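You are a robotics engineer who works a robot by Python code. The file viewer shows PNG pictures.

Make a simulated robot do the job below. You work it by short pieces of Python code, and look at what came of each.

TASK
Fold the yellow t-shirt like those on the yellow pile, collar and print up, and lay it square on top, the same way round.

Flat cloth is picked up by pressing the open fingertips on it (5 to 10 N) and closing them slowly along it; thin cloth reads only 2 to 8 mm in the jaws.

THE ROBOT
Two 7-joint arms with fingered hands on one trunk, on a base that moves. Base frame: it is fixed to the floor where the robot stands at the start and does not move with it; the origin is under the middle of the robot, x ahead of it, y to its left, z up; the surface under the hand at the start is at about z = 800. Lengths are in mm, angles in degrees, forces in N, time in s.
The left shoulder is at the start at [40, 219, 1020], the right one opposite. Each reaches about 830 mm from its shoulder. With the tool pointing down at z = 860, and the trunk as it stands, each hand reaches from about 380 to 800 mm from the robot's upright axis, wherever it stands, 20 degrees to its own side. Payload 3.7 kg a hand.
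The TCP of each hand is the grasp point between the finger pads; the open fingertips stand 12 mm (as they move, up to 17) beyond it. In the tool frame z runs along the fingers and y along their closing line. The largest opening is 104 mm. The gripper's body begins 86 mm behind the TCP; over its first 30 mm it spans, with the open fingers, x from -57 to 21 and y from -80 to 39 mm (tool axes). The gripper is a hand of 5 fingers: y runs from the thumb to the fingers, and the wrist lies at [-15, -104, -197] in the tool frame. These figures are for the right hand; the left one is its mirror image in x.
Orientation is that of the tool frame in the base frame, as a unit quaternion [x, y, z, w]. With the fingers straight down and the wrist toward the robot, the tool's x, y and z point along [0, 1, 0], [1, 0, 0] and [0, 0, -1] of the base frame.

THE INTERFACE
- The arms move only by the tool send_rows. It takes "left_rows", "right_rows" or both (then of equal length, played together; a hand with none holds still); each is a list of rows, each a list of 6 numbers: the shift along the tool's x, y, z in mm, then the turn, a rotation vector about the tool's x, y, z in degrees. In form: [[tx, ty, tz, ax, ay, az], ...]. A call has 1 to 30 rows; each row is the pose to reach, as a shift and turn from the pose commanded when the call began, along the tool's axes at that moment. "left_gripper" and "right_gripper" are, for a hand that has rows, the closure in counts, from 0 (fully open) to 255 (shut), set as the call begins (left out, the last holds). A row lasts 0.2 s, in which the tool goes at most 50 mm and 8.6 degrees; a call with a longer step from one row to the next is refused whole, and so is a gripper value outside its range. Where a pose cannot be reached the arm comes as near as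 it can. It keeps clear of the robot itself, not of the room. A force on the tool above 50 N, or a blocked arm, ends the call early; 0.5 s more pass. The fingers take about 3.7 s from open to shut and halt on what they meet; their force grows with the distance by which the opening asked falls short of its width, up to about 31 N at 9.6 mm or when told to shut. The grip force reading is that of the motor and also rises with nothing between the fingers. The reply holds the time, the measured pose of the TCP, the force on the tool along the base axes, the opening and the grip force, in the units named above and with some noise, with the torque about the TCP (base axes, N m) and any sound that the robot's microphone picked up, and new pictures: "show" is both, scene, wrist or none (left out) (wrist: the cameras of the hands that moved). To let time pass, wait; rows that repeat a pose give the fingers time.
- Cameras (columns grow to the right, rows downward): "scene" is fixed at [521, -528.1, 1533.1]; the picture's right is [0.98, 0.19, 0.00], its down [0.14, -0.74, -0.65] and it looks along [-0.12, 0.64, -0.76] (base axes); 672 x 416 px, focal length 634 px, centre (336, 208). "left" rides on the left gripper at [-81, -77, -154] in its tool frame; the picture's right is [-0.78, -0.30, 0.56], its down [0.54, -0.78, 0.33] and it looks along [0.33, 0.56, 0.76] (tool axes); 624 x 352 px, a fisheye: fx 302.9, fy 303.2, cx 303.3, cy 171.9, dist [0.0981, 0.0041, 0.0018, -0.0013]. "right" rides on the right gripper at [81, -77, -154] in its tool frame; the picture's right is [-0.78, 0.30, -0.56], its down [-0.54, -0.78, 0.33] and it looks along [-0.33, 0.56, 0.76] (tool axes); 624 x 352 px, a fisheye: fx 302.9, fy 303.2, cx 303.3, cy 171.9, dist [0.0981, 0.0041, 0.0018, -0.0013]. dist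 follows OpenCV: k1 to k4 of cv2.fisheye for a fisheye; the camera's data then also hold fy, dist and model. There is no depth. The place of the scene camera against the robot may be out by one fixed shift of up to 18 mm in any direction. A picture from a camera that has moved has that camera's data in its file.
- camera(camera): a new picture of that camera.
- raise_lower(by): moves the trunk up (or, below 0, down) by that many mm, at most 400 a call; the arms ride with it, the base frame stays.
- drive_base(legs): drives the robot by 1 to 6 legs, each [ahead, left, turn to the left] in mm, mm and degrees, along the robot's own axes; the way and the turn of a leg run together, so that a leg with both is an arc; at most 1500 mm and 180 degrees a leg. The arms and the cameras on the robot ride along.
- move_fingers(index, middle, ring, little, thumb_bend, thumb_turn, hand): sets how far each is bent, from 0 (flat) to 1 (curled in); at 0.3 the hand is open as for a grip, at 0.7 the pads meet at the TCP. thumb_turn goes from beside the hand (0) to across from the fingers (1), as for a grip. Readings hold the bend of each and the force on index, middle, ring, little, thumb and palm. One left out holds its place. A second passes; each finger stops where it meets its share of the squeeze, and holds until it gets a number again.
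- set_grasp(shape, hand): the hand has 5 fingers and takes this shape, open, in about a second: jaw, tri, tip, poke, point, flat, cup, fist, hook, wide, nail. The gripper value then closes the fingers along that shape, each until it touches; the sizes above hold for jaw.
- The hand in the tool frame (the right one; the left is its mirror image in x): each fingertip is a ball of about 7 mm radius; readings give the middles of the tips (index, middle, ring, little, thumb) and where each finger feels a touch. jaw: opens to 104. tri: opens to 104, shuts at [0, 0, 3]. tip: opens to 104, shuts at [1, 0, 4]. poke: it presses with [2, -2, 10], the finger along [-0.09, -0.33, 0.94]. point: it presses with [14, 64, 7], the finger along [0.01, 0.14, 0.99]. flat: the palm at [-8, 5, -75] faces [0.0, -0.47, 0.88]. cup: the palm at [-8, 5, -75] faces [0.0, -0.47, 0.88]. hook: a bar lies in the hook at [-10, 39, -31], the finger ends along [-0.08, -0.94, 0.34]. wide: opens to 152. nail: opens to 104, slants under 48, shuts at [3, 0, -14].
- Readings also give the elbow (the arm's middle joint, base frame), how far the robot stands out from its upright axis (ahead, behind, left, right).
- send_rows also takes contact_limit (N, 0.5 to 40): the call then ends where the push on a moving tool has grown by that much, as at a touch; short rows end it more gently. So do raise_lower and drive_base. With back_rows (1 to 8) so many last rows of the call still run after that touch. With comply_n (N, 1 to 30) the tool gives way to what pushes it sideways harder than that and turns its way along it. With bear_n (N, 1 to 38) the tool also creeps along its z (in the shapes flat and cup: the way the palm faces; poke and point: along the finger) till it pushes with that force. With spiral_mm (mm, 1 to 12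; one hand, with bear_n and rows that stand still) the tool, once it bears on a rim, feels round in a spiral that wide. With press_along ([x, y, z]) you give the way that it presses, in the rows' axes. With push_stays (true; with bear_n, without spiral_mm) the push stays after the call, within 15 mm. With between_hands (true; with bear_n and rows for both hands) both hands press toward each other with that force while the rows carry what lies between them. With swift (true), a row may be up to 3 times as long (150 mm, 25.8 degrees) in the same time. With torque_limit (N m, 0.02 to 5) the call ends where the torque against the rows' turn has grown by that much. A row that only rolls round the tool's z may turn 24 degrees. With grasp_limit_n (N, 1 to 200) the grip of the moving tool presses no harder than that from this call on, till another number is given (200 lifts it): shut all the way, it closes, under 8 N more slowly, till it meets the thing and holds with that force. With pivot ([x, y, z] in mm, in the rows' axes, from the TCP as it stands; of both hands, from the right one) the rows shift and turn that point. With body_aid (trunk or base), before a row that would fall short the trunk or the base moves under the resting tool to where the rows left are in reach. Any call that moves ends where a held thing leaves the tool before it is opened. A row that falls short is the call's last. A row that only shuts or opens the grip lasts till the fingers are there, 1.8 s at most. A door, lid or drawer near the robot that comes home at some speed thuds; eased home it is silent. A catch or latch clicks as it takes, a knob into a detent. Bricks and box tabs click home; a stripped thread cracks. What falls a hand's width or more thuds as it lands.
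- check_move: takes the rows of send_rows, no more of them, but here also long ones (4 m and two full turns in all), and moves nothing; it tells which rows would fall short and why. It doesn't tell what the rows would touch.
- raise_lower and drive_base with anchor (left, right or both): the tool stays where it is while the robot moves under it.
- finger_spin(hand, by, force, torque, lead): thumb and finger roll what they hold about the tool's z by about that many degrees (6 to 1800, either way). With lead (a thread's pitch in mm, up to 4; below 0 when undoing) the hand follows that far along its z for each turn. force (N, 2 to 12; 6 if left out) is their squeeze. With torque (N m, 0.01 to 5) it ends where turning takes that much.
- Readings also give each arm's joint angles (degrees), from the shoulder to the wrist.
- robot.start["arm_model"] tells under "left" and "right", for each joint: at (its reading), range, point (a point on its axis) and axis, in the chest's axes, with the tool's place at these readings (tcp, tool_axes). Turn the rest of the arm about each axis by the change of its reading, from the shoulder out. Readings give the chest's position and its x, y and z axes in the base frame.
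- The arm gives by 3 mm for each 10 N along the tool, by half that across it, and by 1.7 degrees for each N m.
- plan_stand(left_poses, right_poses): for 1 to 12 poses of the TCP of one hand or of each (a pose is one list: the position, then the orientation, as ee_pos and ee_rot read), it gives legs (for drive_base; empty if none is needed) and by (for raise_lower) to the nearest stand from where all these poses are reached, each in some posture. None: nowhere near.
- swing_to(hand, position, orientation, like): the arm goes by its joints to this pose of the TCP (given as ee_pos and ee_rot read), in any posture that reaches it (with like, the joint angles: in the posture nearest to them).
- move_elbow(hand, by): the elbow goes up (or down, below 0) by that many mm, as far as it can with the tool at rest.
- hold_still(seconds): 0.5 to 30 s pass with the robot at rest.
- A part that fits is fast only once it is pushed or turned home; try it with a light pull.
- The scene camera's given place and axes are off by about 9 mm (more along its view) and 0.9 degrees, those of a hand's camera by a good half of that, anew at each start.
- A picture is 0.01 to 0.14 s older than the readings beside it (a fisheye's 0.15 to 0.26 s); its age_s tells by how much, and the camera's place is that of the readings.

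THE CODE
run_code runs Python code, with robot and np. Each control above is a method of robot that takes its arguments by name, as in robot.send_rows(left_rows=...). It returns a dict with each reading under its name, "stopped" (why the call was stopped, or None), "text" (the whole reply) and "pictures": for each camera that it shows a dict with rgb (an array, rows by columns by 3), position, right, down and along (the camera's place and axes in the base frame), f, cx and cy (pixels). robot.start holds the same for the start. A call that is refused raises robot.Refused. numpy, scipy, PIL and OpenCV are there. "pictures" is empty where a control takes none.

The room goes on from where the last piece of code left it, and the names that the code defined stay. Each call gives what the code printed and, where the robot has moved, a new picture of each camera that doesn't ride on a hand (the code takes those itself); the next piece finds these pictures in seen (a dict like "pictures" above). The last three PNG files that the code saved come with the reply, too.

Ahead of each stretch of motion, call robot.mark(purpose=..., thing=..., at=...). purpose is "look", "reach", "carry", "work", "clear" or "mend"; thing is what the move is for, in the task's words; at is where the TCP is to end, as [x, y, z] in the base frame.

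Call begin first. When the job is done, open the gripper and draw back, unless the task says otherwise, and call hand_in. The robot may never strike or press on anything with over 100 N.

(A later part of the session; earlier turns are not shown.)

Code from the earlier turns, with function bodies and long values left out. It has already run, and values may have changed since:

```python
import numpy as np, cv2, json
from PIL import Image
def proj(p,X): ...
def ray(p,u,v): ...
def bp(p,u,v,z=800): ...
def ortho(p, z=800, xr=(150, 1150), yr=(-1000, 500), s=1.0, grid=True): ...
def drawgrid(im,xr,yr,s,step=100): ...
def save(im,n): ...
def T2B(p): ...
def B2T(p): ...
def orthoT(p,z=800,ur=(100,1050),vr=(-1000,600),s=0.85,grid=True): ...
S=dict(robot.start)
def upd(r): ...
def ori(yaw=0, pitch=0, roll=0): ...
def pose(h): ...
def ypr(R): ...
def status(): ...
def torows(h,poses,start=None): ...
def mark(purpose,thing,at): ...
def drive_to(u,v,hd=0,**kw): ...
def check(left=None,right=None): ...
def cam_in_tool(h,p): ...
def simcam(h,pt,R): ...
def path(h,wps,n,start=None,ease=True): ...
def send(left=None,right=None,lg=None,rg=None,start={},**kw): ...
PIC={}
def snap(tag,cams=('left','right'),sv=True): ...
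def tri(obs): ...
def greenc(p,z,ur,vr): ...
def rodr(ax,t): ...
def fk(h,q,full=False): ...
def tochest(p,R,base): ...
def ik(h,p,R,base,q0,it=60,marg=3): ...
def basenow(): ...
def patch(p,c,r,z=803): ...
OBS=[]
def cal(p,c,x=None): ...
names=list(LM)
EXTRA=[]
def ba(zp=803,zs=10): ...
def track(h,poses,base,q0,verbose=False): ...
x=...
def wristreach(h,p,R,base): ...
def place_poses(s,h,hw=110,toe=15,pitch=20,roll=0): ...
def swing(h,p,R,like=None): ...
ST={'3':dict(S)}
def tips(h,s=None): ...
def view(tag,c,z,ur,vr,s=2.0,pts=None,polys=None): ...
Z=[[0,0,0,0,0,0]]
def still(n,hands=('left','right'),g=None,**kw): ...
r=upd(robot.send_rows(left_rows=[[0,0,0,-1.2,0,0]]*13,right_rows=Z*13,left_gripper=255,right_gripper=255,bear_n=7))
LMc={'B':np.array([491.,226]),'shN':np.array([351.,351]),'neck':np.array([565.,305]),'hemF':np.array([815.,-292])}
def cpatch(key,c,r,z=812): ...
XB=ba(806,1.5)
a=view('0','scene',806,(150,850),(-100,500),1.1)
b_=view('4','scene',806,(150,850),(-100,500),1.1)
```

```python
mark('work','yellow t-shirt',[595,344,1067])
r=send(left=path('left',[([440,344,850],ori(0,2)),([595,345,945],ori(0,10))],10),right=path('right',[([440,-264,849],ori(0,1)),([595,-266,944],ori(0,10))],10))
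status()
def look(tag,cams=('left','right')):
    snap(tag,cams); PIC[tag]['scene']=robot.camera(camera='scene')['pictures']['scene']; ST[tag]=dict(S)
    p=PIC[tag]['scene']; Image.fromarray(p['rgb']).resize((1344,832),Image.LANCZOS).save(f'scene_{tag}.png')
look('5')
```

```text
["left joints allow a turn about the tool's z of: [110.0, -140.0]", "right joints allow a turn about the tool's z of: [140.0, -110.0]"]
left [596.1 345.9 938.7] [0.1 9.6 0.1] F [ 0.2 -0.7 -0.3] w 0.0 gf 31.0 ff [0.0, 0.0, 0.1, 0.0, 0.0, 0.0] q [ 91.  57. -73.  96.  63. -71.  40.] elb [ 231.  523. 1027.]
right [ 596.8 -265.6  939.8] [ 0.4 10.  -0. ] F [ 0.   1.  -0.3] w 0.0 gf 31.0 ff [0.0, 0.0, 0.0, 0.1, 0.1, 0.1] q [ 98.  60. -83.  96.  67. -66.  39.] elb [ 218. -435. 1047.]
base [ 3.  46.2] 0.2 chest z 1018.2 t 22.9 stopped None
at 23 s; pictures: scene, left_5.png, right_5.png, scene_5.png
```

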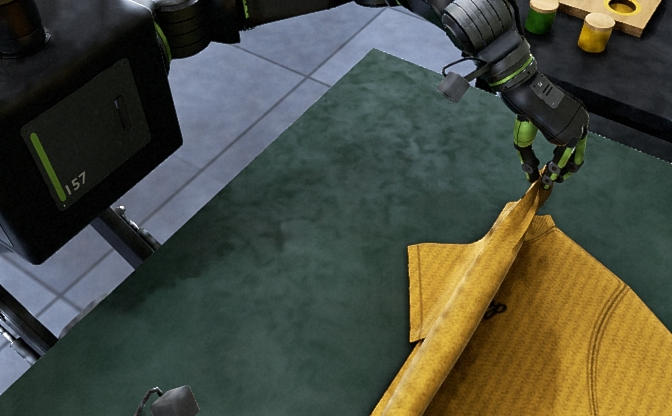

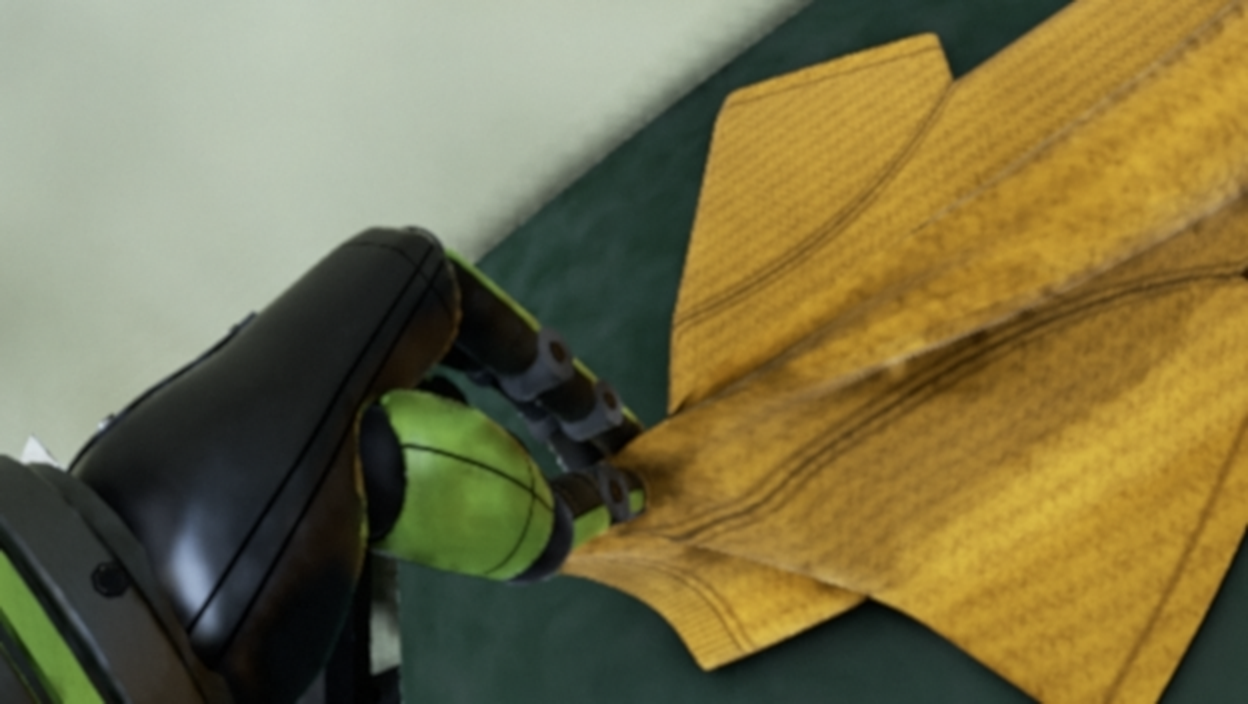

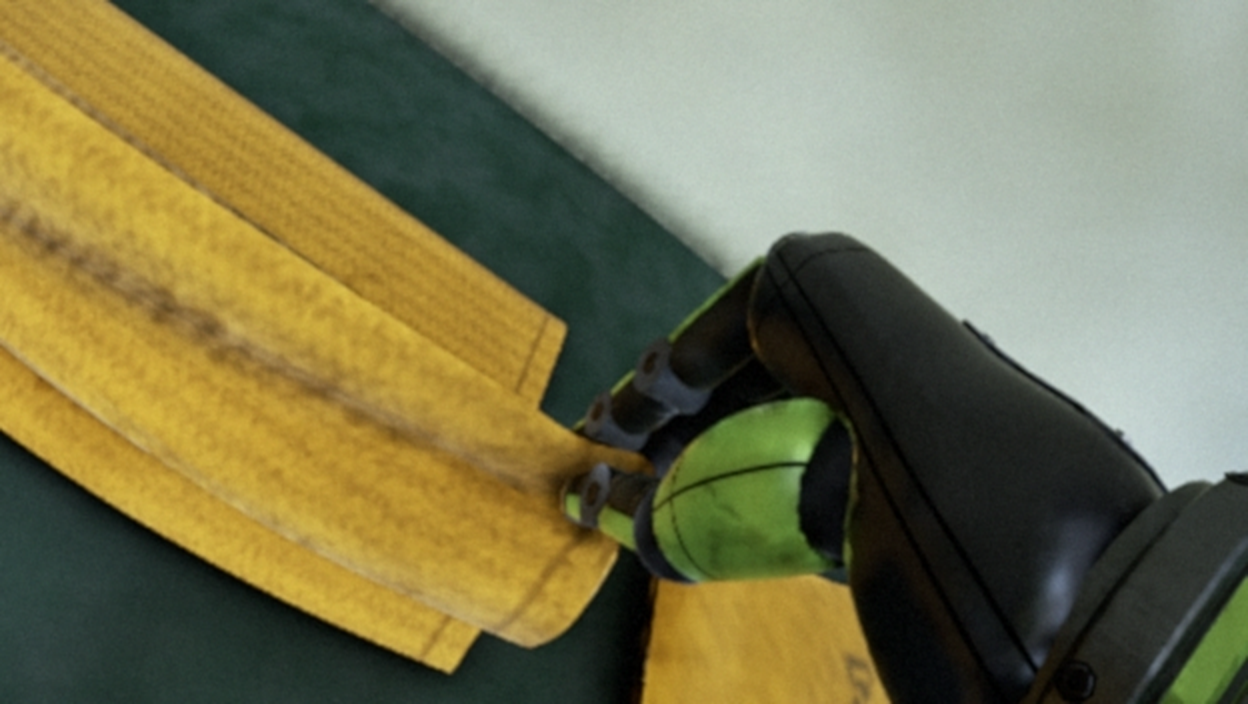

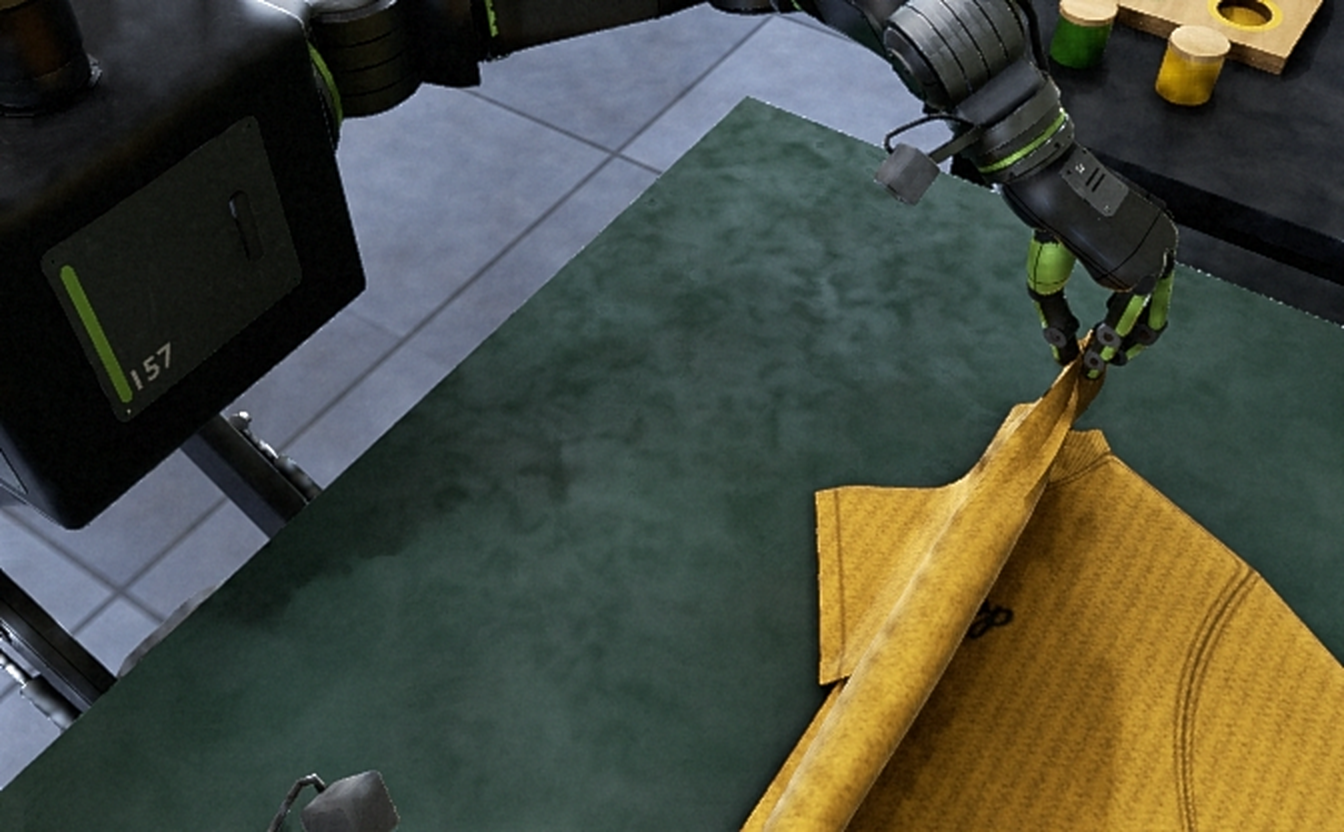

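```python
r=upd(robot.raise_lower(by=130)); status(); look('6')
```

```text
left [ 595.7  346.2 1068.4] [0.1 9.6 0.1] F [ 0.2 -1.1 -0.8] w 0.0 gf 31.3 ff [0.0, 0.0, 0.0, 0.0, 0.0, 0.0] q [ 91.  57. -73.  97.  63. -71.  40.] elb [ 229.  524. 1159.]
right [ 597.4 -265.7 1068.8] [ 0.2 10.  -0.1] F [ 0.1  1.1 -0.6] w 0.0 gf 30.8 ff [0.0, 0.0, 0.1, 0.1, 0.0, 0.0] q [ 98.  60. -83.  96.  67. -66.  40.] elb [ 217. -436. 1177.]
base [ 3.  46.2] 0.2 chest z 1148.6 t 25.5 stopped None
at 26 s; pictures: scene, left_6.png, right_6.png, scene_6.png
```

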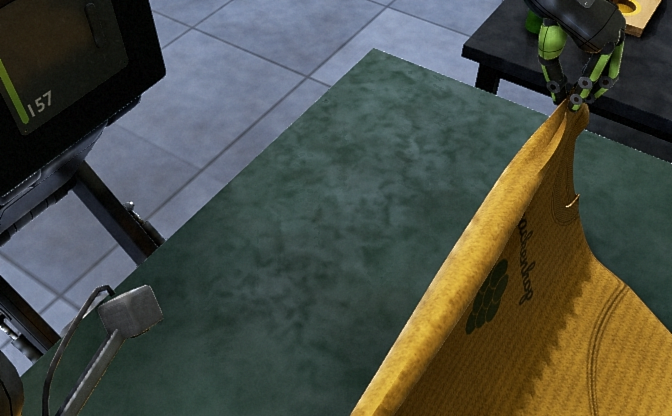

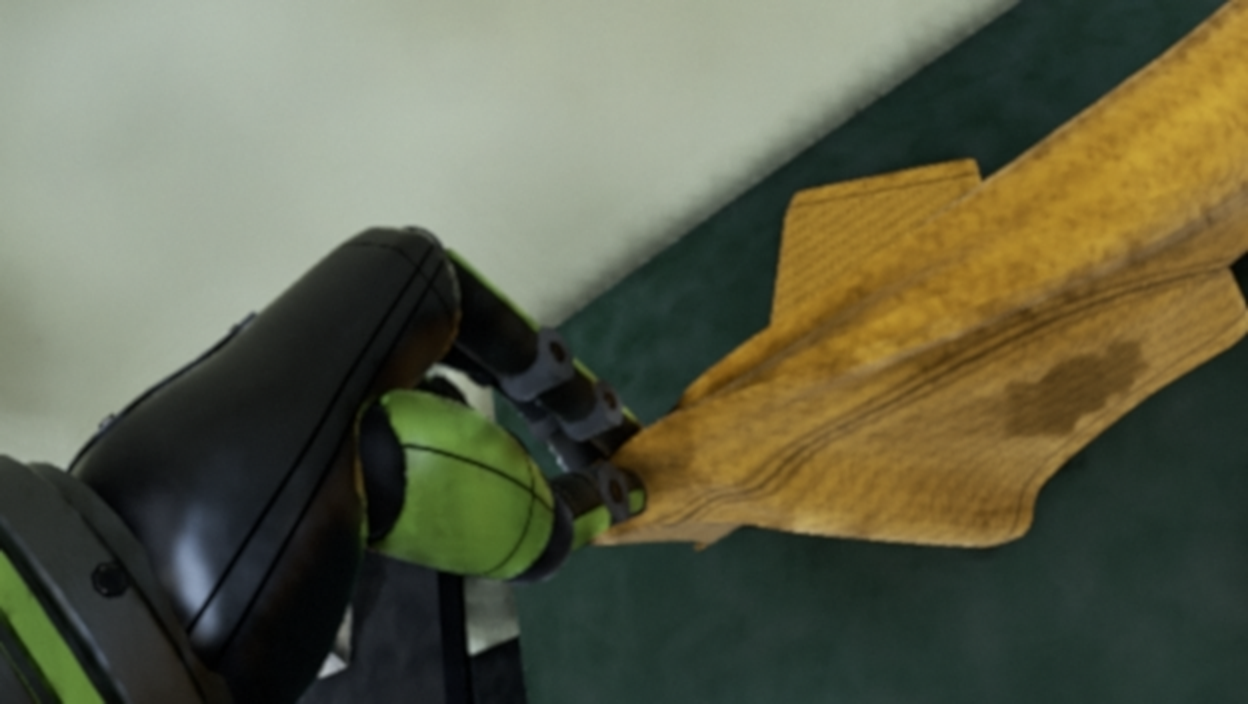

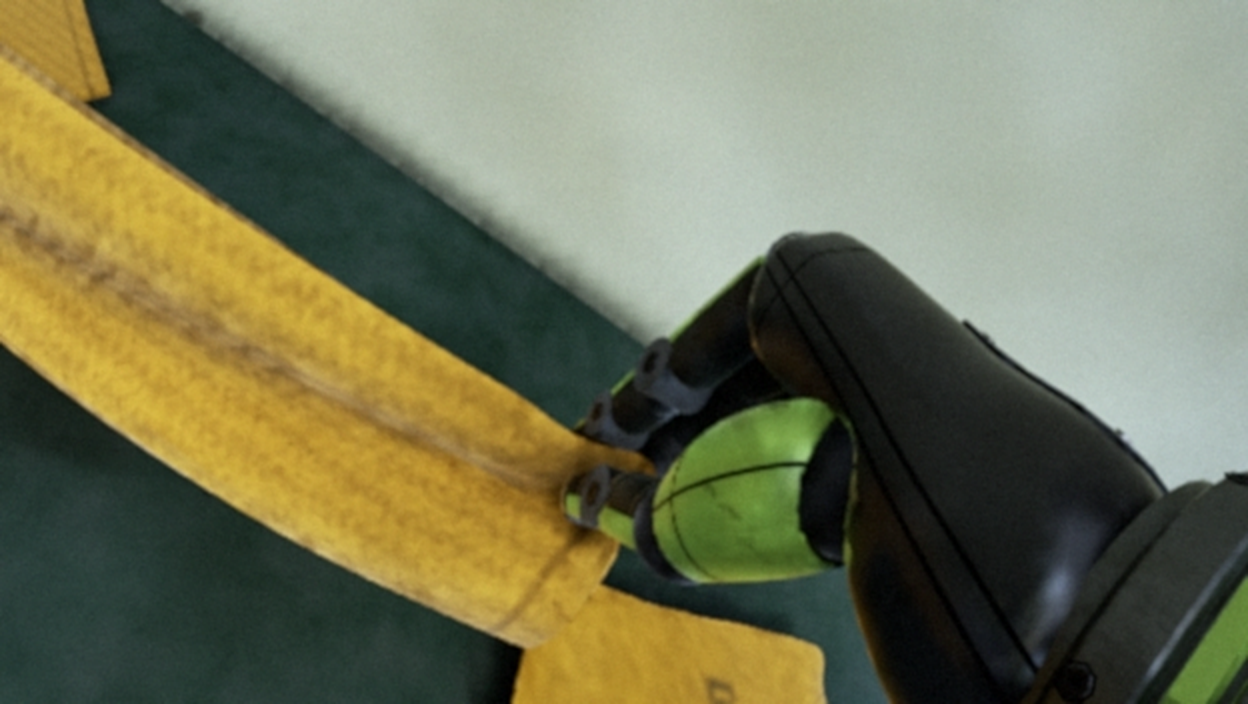

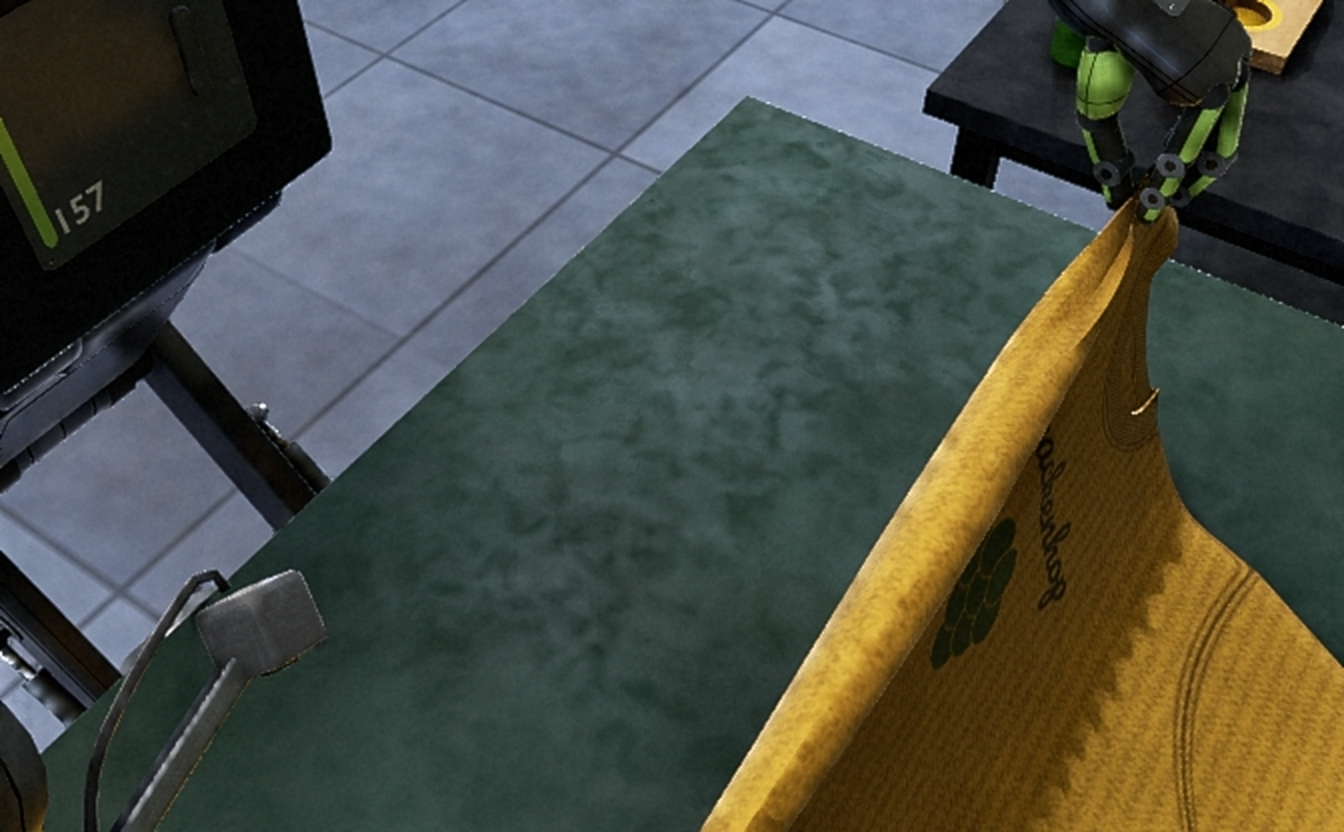

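```python
p=cal(PIC['6']['left'],'left'); print(B2T(p['position']))
im=cv2.resize(p['rgb'],None,fx=4,fy=4,interpolation=cv2.INTER_CUBIC)
for u0,col in((596,(255,0,0)),(570,(0,0,255))):
    pts=np.array([(u0,356,1025),(u0,243,845),(u0,111,922),(u0,126,970),(u0,0,970)],float)
    uv=(proj(p,T2B(pts))+0.5)*4
    cv2.polylines(im,[uv.astype(np.int32)],False,col,1)
c=im[400:1300,1100:].astype(float); c=np.clip((c-30)*1.4,0,255).astype(np.uint8)
save(c,'cmp.png')
save(view('6','left',806,(500,1000),(-100,500),1.5),'cmp2.png')
```

```text
[ 495.79104089  263.21034132 1202.68439909]
at 26 s; pictures: cmp.png, cmp2.png
```

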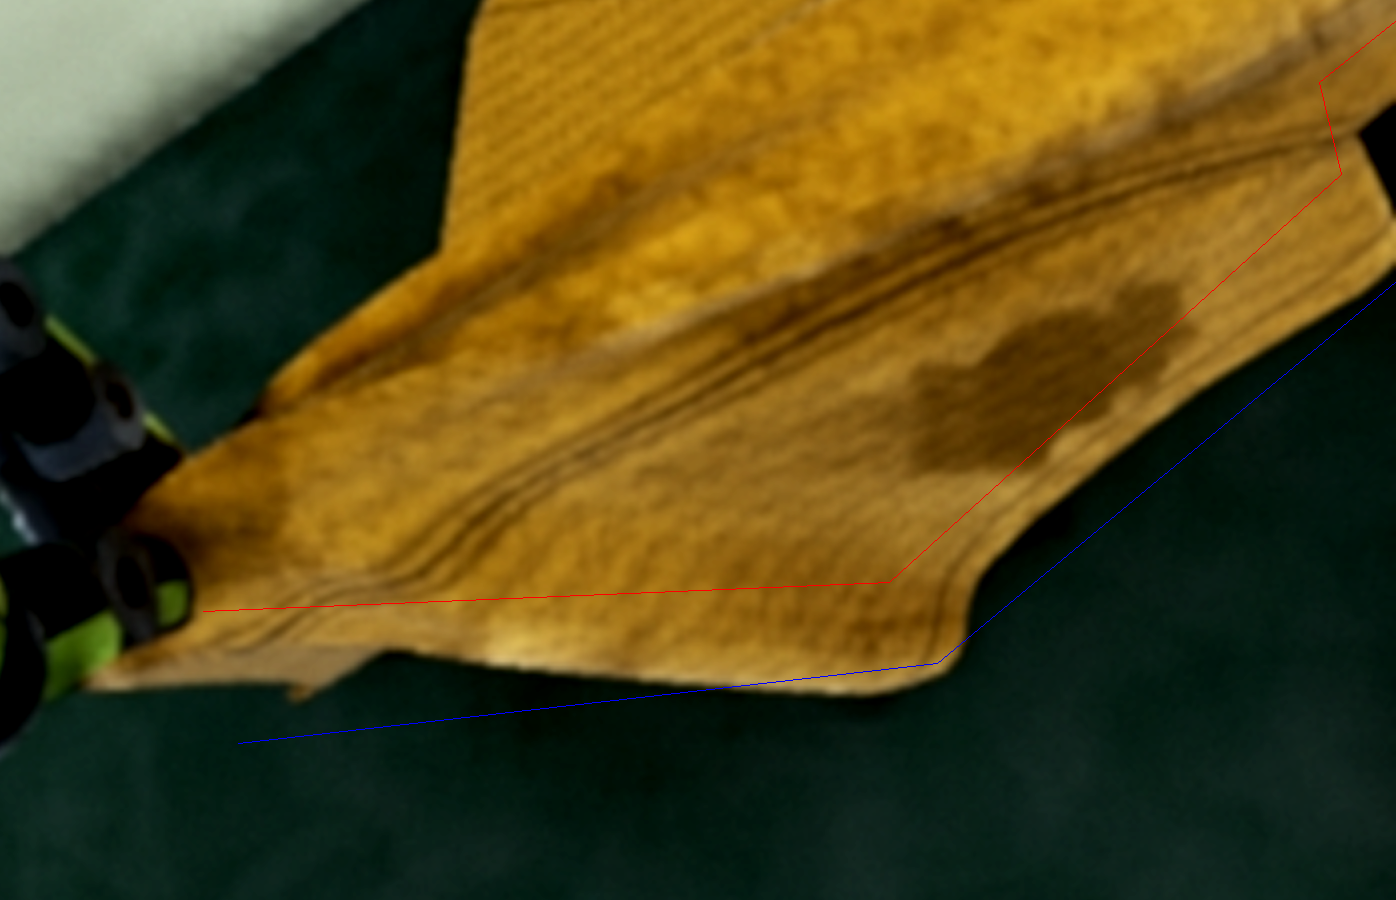

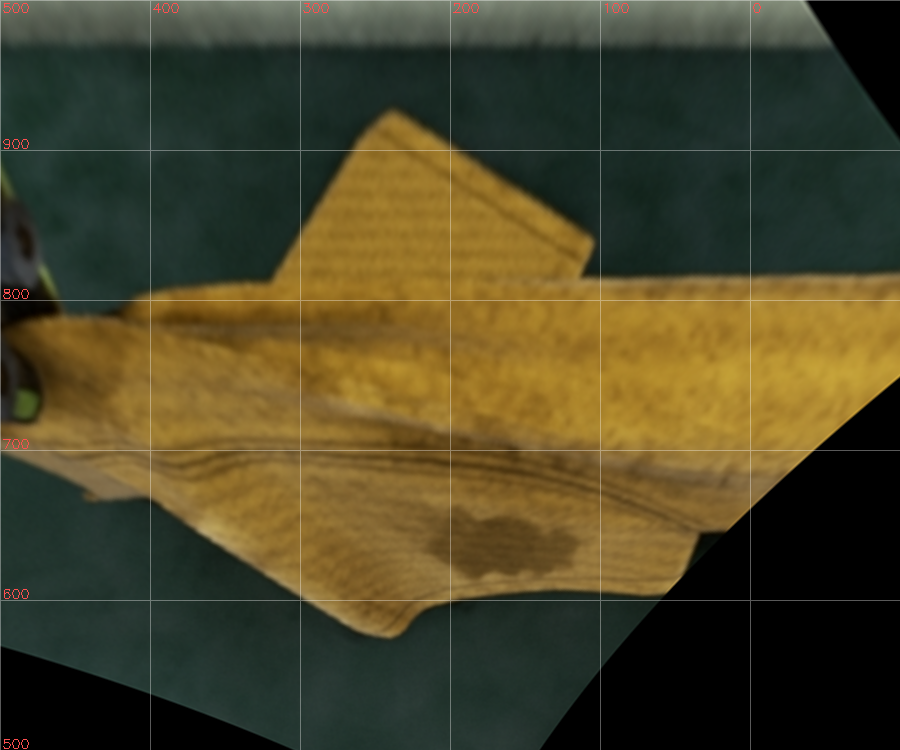

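```python
def both(wps,vl,vr,n,roll=None,yaw=None):
    L_=[];R_=[]
    for i,(u,z,pi) in enumerate(wps):
        ro=0 if roll is None else roll[i]; ya=0 if yaw is None else yaw[i]
        L_.append(([u,vl,z],ori(-ya,pi,-ro))); R_.append(([u,vr,z],ori(ya,pi,ro)))
    return path('left',L_,n),path('right',R_,n)
wps=[(592,1035,12),(540,970,18),(478,897,26),(415,852,32),(355,832,35)]
for ro in(0,8):
    L_,R_=both(wps,346,-266,20,roll=[0,0,0,ro/2,ro])
    r=check(L_,R_)
    for h,pp in(('left',L_),('right',R_)):
        q,w,out=track(h,pp,basenow(),S[h+'_joint angles']); print(h,np.round(q),round(w,1),np.round(out[-1][2][[3,5]]))
```

```text
every row is in reach
left fingertips at the last pose, as now bent (base frame): [[465.0, 168.0, 832.0], [470.0, 183.0, 833.0], [473.0, 203.0, 833.0], [474.0, 219.0, 844.0], [454.0, 179.0, 824.0]]
right fingertips at the last pose, as now bent (base frame): [[229.0, -381.0, 833.0], [218.0, -397.0, 832.0], [210.0, -409.0, 833.0], [198.0, -421.0, 845.0], [216.0, -381.0, 826.0]]
left [ 34.  85. -96. 137. -51. -64. 118.] 0.4 [[  65.  534.  -42.]
 [ 153.  314. -215.]]
right [  45.   87. -108.  136.  -53.  -63.  122.] 0.5 [[  59. -534.  -27.]
 [ 151. -328. -214.]]
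every row is in reach
left fingertips at the last pose, as now bent (base frame): [[465.0, 168.0, 833.0], [471.0, 182.0, 832.0], [475.0, 202.0, 830.0], [478.0, 219.0, 839.0], [454.0, 179.0, 824.0]]
right fingertips at the last pose, as now bent (base frame): [[229.0, -380.0, 834.0], [219.0, -397.0, 831.0], [212.0, -409.0, 830.0], [201.0, -424.0, 840.0], [216.0, -381.0, 826.0]]
left [ 33.  88. -95. 134. -58. -55. 132.] 0.4 [[  53.  537.  -25.]
 [ 156.  342. -218.]]
right [  45.   91. -108.  133.  -61.  -53.  136.] 0.4 [[  45. -535.  -13.]
 [ 153. -355. -218.]]
at 26 s; pictures: scene
```

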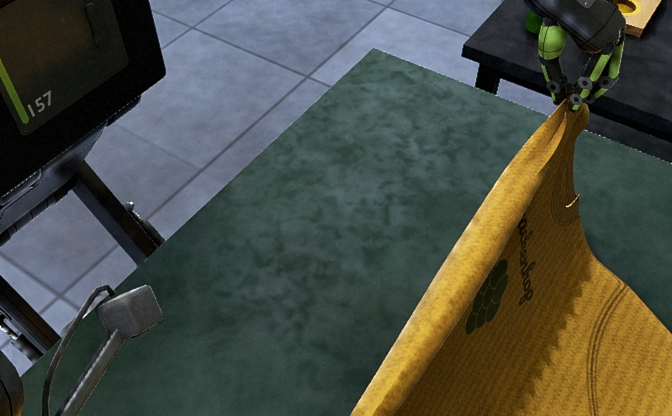

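```python
mark('work','yellow t-shirt',[350,346,832])
L_,R_=both([(583,1035,12),(545,988,16),(490,925,22)],346,-266,10)
r=send(L_,R_); status(); look('7')
```

```text
["left joints allow a turn about the tool's z of: [30.0, -110.0]", "right joints allow a turn about the tool's z of: [110.0, -20.0]"]
left [489.7 345.5 926.2] [ 0.1 22.  -0.2] F [ 0.3 -0.7 -0.5] w 0.0 gf 31.2 ff [0.0, 0.0, 0.0, 0.0, 0.0, 0.0] q [ 64.  78. -78. 129.  20. -53.  75.] elb [ 121.  573. 1115.]
right [ 489.1 -266.2  926.1] [-0.3 21.8  0.2] F [ 0.2  0.7 -0.3] w 0.0 gf 31.2 ff [0.0, 0.0, 0.1, 0.0, 0.0, 0.1] q [ 73.  81. -89. 128.  21. -49.  76.] elb [ 112. -481. 1129.]
base [ 3.  46.2] 0.2 chest z 1148.6 t 29.3 stopped None
at 30 s; pictures: scene, left_7.png, right_7.png, scene_7.png
```

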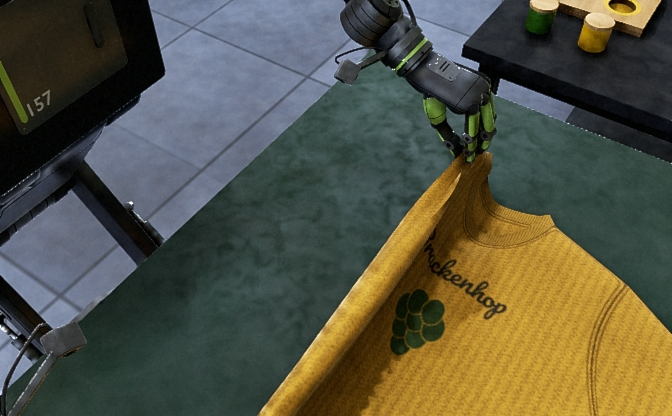

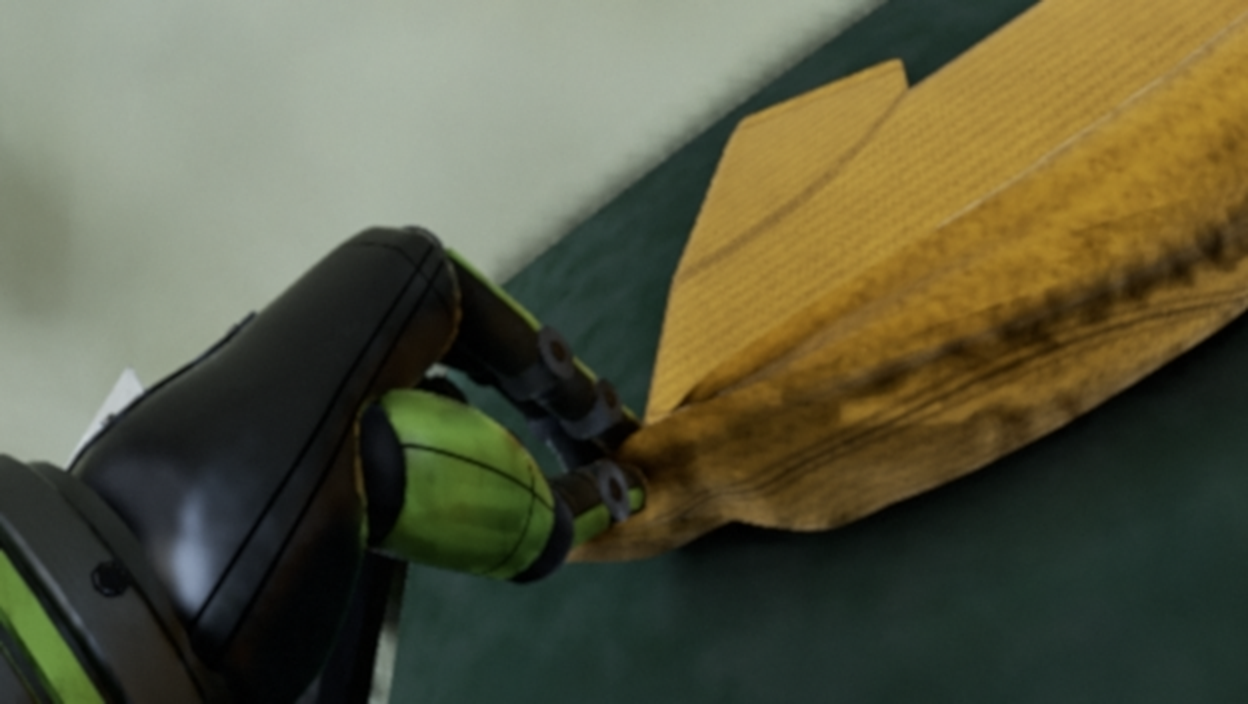

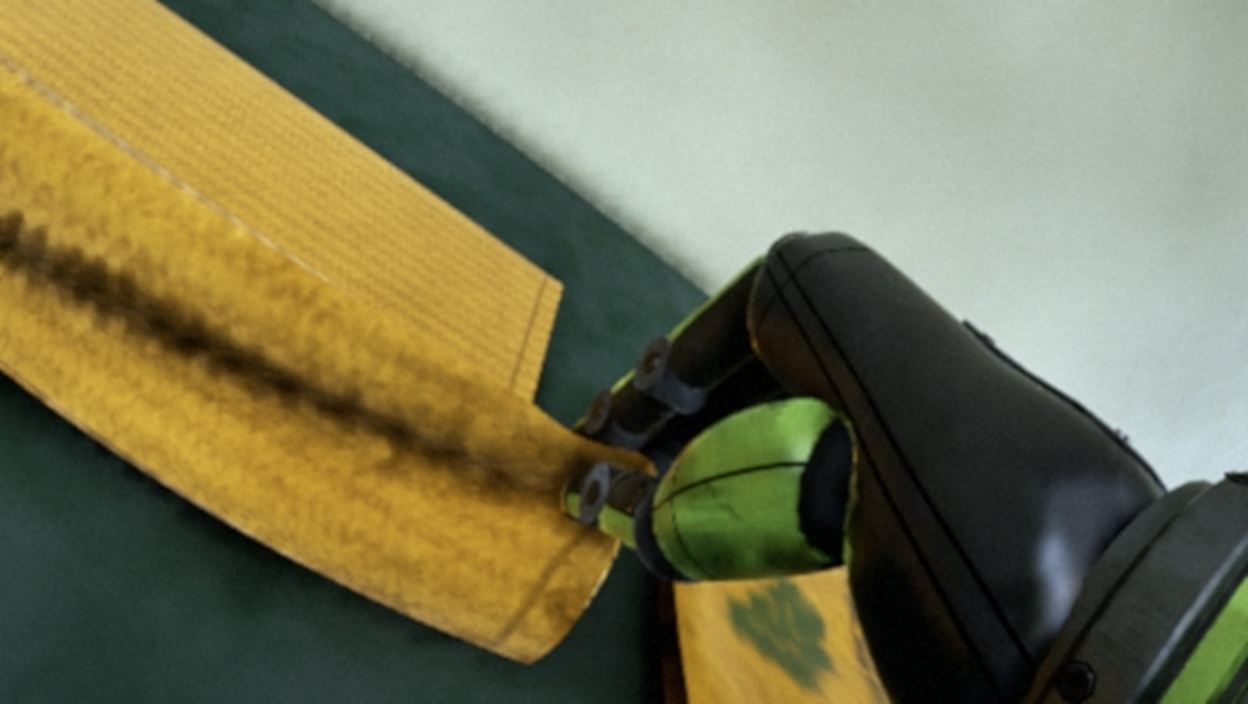

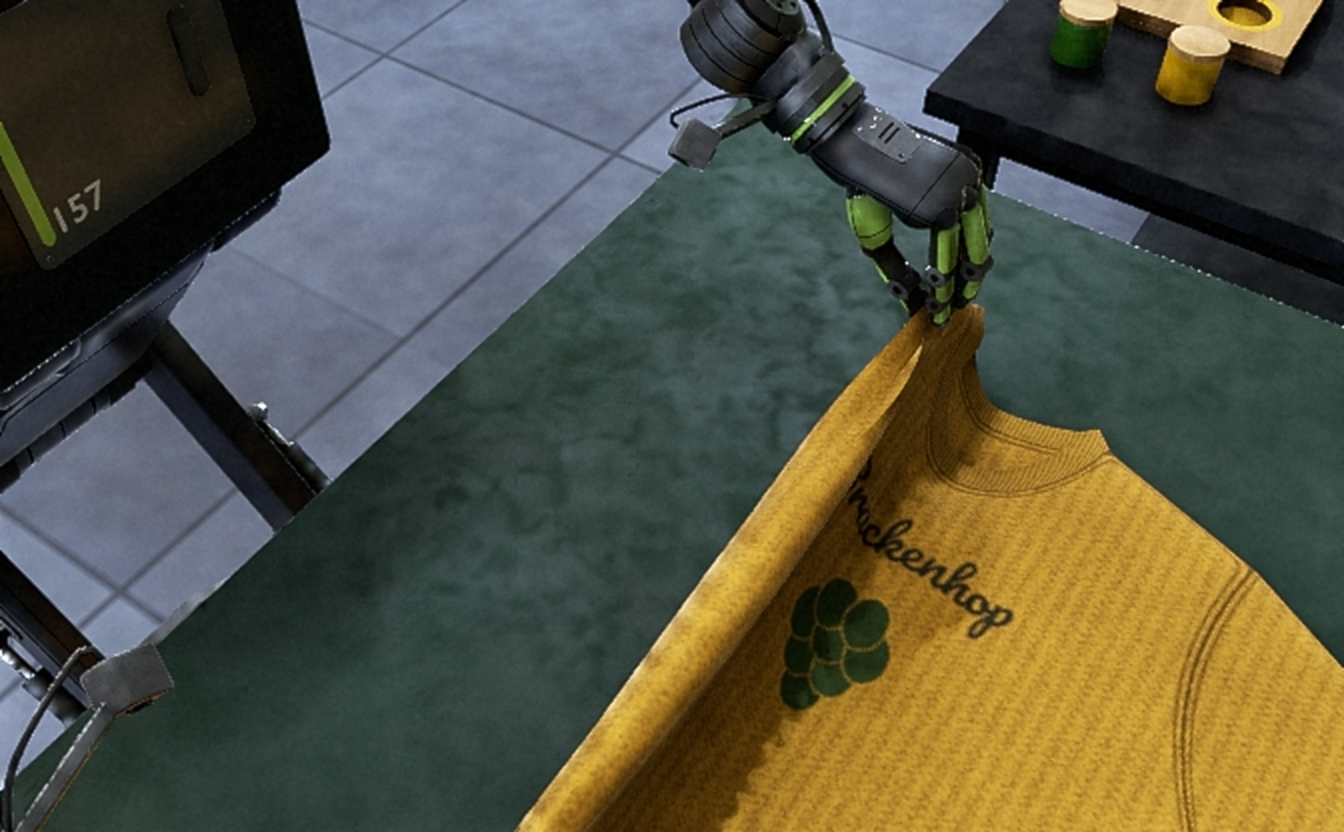

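```python
p=cal(PIC['7']['right'],'right'); c0=B2T(p['position']); d=B2T(ray(p,265,331)); print(c0,d, tips('right'))
for t in np.arange(150,260,10): 
    X=c0+d*t; print(t,np.round(X),round(np.linalg.norm(X-tips('right')[4])))
p=cal(PIC['4']['right'],'right'); print('flat before: edge to thumb',tips('right',ST['4'])[4], B2T(bp(p,1,279,806)))
```

```text
[ 368.25828357 -183.84575563 1037.80713496] [ 0.39550541 -0.45990061 -0.79502635] [[ 497.32754298 -259.86074999  924.53751035]
 [ 492.60129723 -279.14500146  924.55320864]
 [ 489.11663671 -293.73398072  924.75024934]
 [ 486.06119095 -309.76617831  938.14550566]
 [ 483.52821534 -265.19865565  919.66254164]]
150 [ 428. -253.  919.] 57
160 [ 432. -257.  911.] 53
170 [ 435. -262.  903.] 51
180 [ 439. -267.  895.] 51
190 [ 443. -271.  887.] 52
200 [ 447. -276.  879.] 56
210 [ 451. -280.  871.] 60
220 [ 455. -285.  863.] 66
230 [ 459. -290.  855.] 73
240 [ 463. -294.  847.] 81
250 [ 467. -299.  839.] 89
flat before: edge to thumb [ 412.46908415 -263.63562593  811.98349962] [ 332.59876687 -137.99293568  806.        ]
at 30 s; pictures: none, as the robot has not moved
```

```python
L_,R_=both([(462,885,25),(412,858,30),(348,832,35)],346,-266,11,roll=[0,2,5])
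r=check(L_,R_)
if r['text'].startswith('every'):
    r=send(L_,R_); status(); look('8')
```

```text
every row is in reach
left fingertips at the last pose, as now bent (base frame): [[459.0, 171.0, 832.0], [465.0, 186.0, 831.0], [468.0, 206.0, 830.0], [470.0, 222.0, 840.0], [449.0, 182.0, 824.0]]
right fingertips at the last pose, as now bent (base frame): [[224.0, -379.0, 832.0], [213.0, -395.0, 830.0], [206.0, -407.0, 829.0], [194.0, -421.0, 840.0], [211.0, -379.0, 824.0]]
["left joints allow a turn about the tool's z of: [60.0, -100.0]", "right joints allow a turn about the tool's z of: [110.0, -50.0]"]
left [347.8 345.9 832.5] [-0.  35.1 -5. ] F [ 0.5 -0.3 -0.2] w 0.0 gf 30.8 ff [0.0, 0.1, 0.0, 0.1, 0.0, 0.0] q [ 30.  88. -93. 136. -56. -59. 127.] elb [  57.  583. 1121.]
right [ 347.3 -266.6  832.1] [ 0.1 35.2  5. ] F [0.5 0.3 0.1] w 0.0 gf 30.7 ff [0.0, 0.1, 0.1, 0.0, 0.1, 0.0] q [  41.   90. -105.  134.  -59.  -57.  131.] elb [  51. -489. 1133.]
base [ 3.  46.2] 0.2 chest z 1148.6 t 32.9 stopped None
at 33 s; pictures: scene, left_8.png, right_8.png, scene_8.png
```

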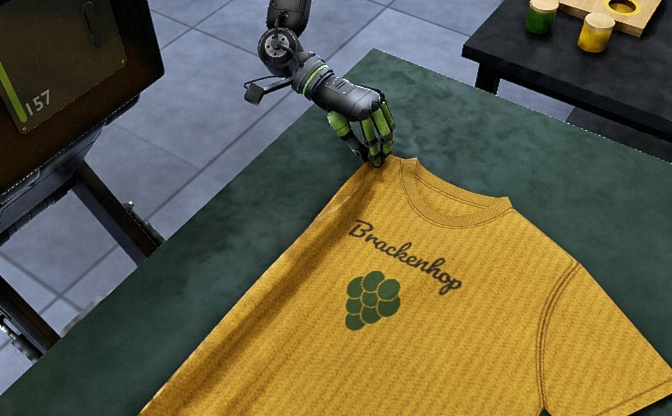

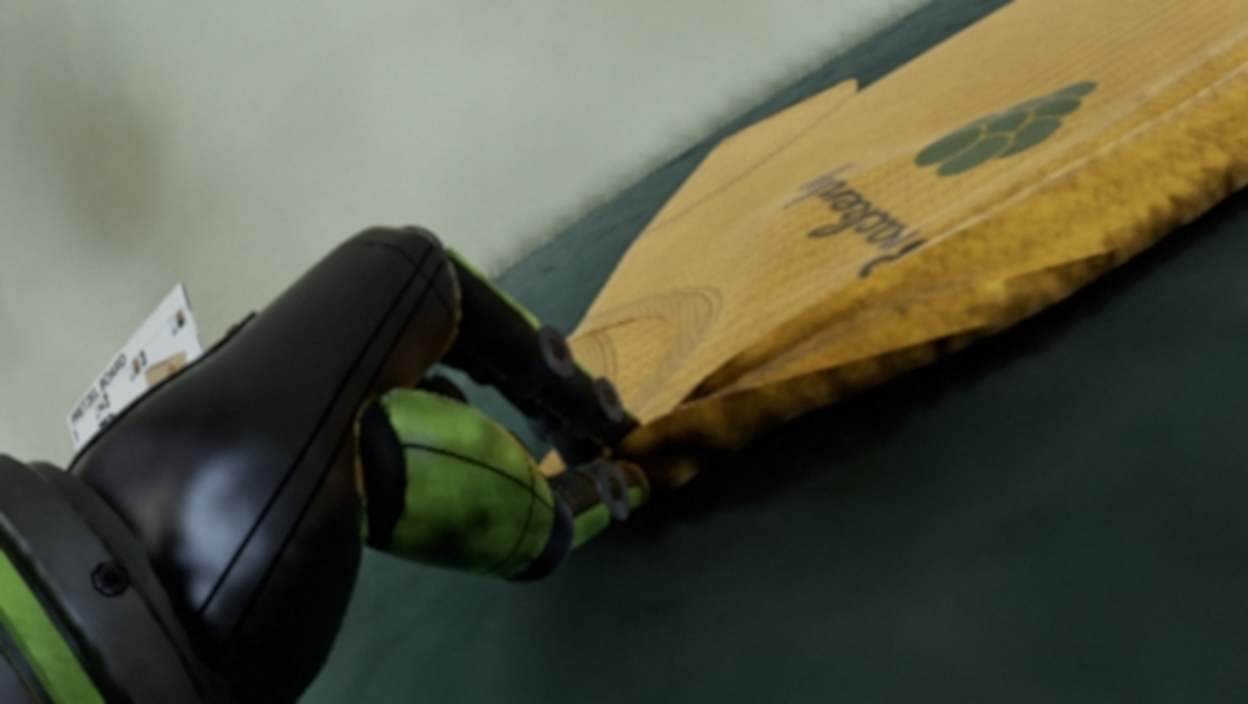

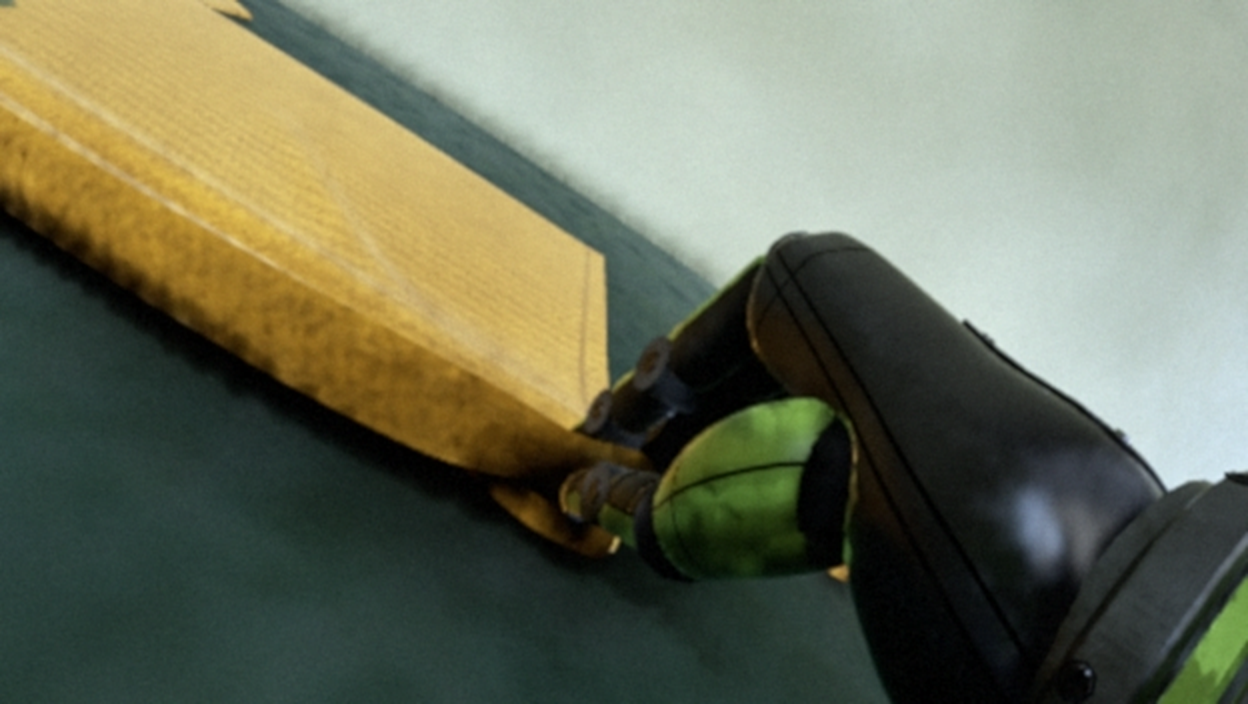

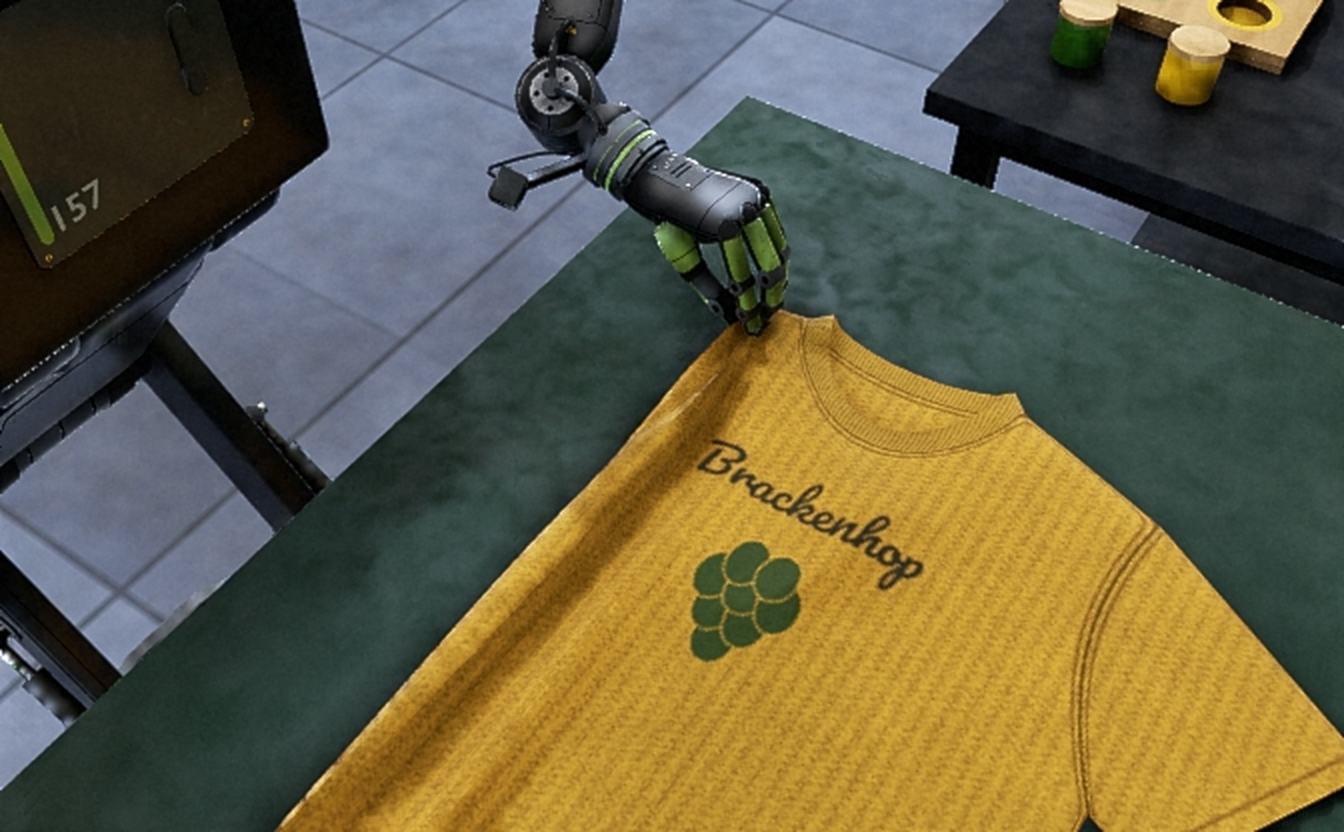

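```python
def crop(tag,c,x0,y0,x1,y1,f=5,gamma=0.7):
    im=PIC[tag][c]['rgb'][y0:y1,x0:x1]; im=cv2.resize(im,None,fx=f,fy=f,interpolation=cv2.INTER_CUBIC)
    return (255*(im/255.)**gamma).astype(np.uint8)
save(crop('8','right',130,120,380,310,5,0.6),'cmp.png')
save(np.hstack([view('8','right',812,(250,800),(-380,0),1.6,tips('right')),view('8','scene',812,(250,800),(-200,450),1.6)[:, :800]]),'cmp2.png')
```

```text
at 33 s; pictures: cmp.png, cmp2.png
```

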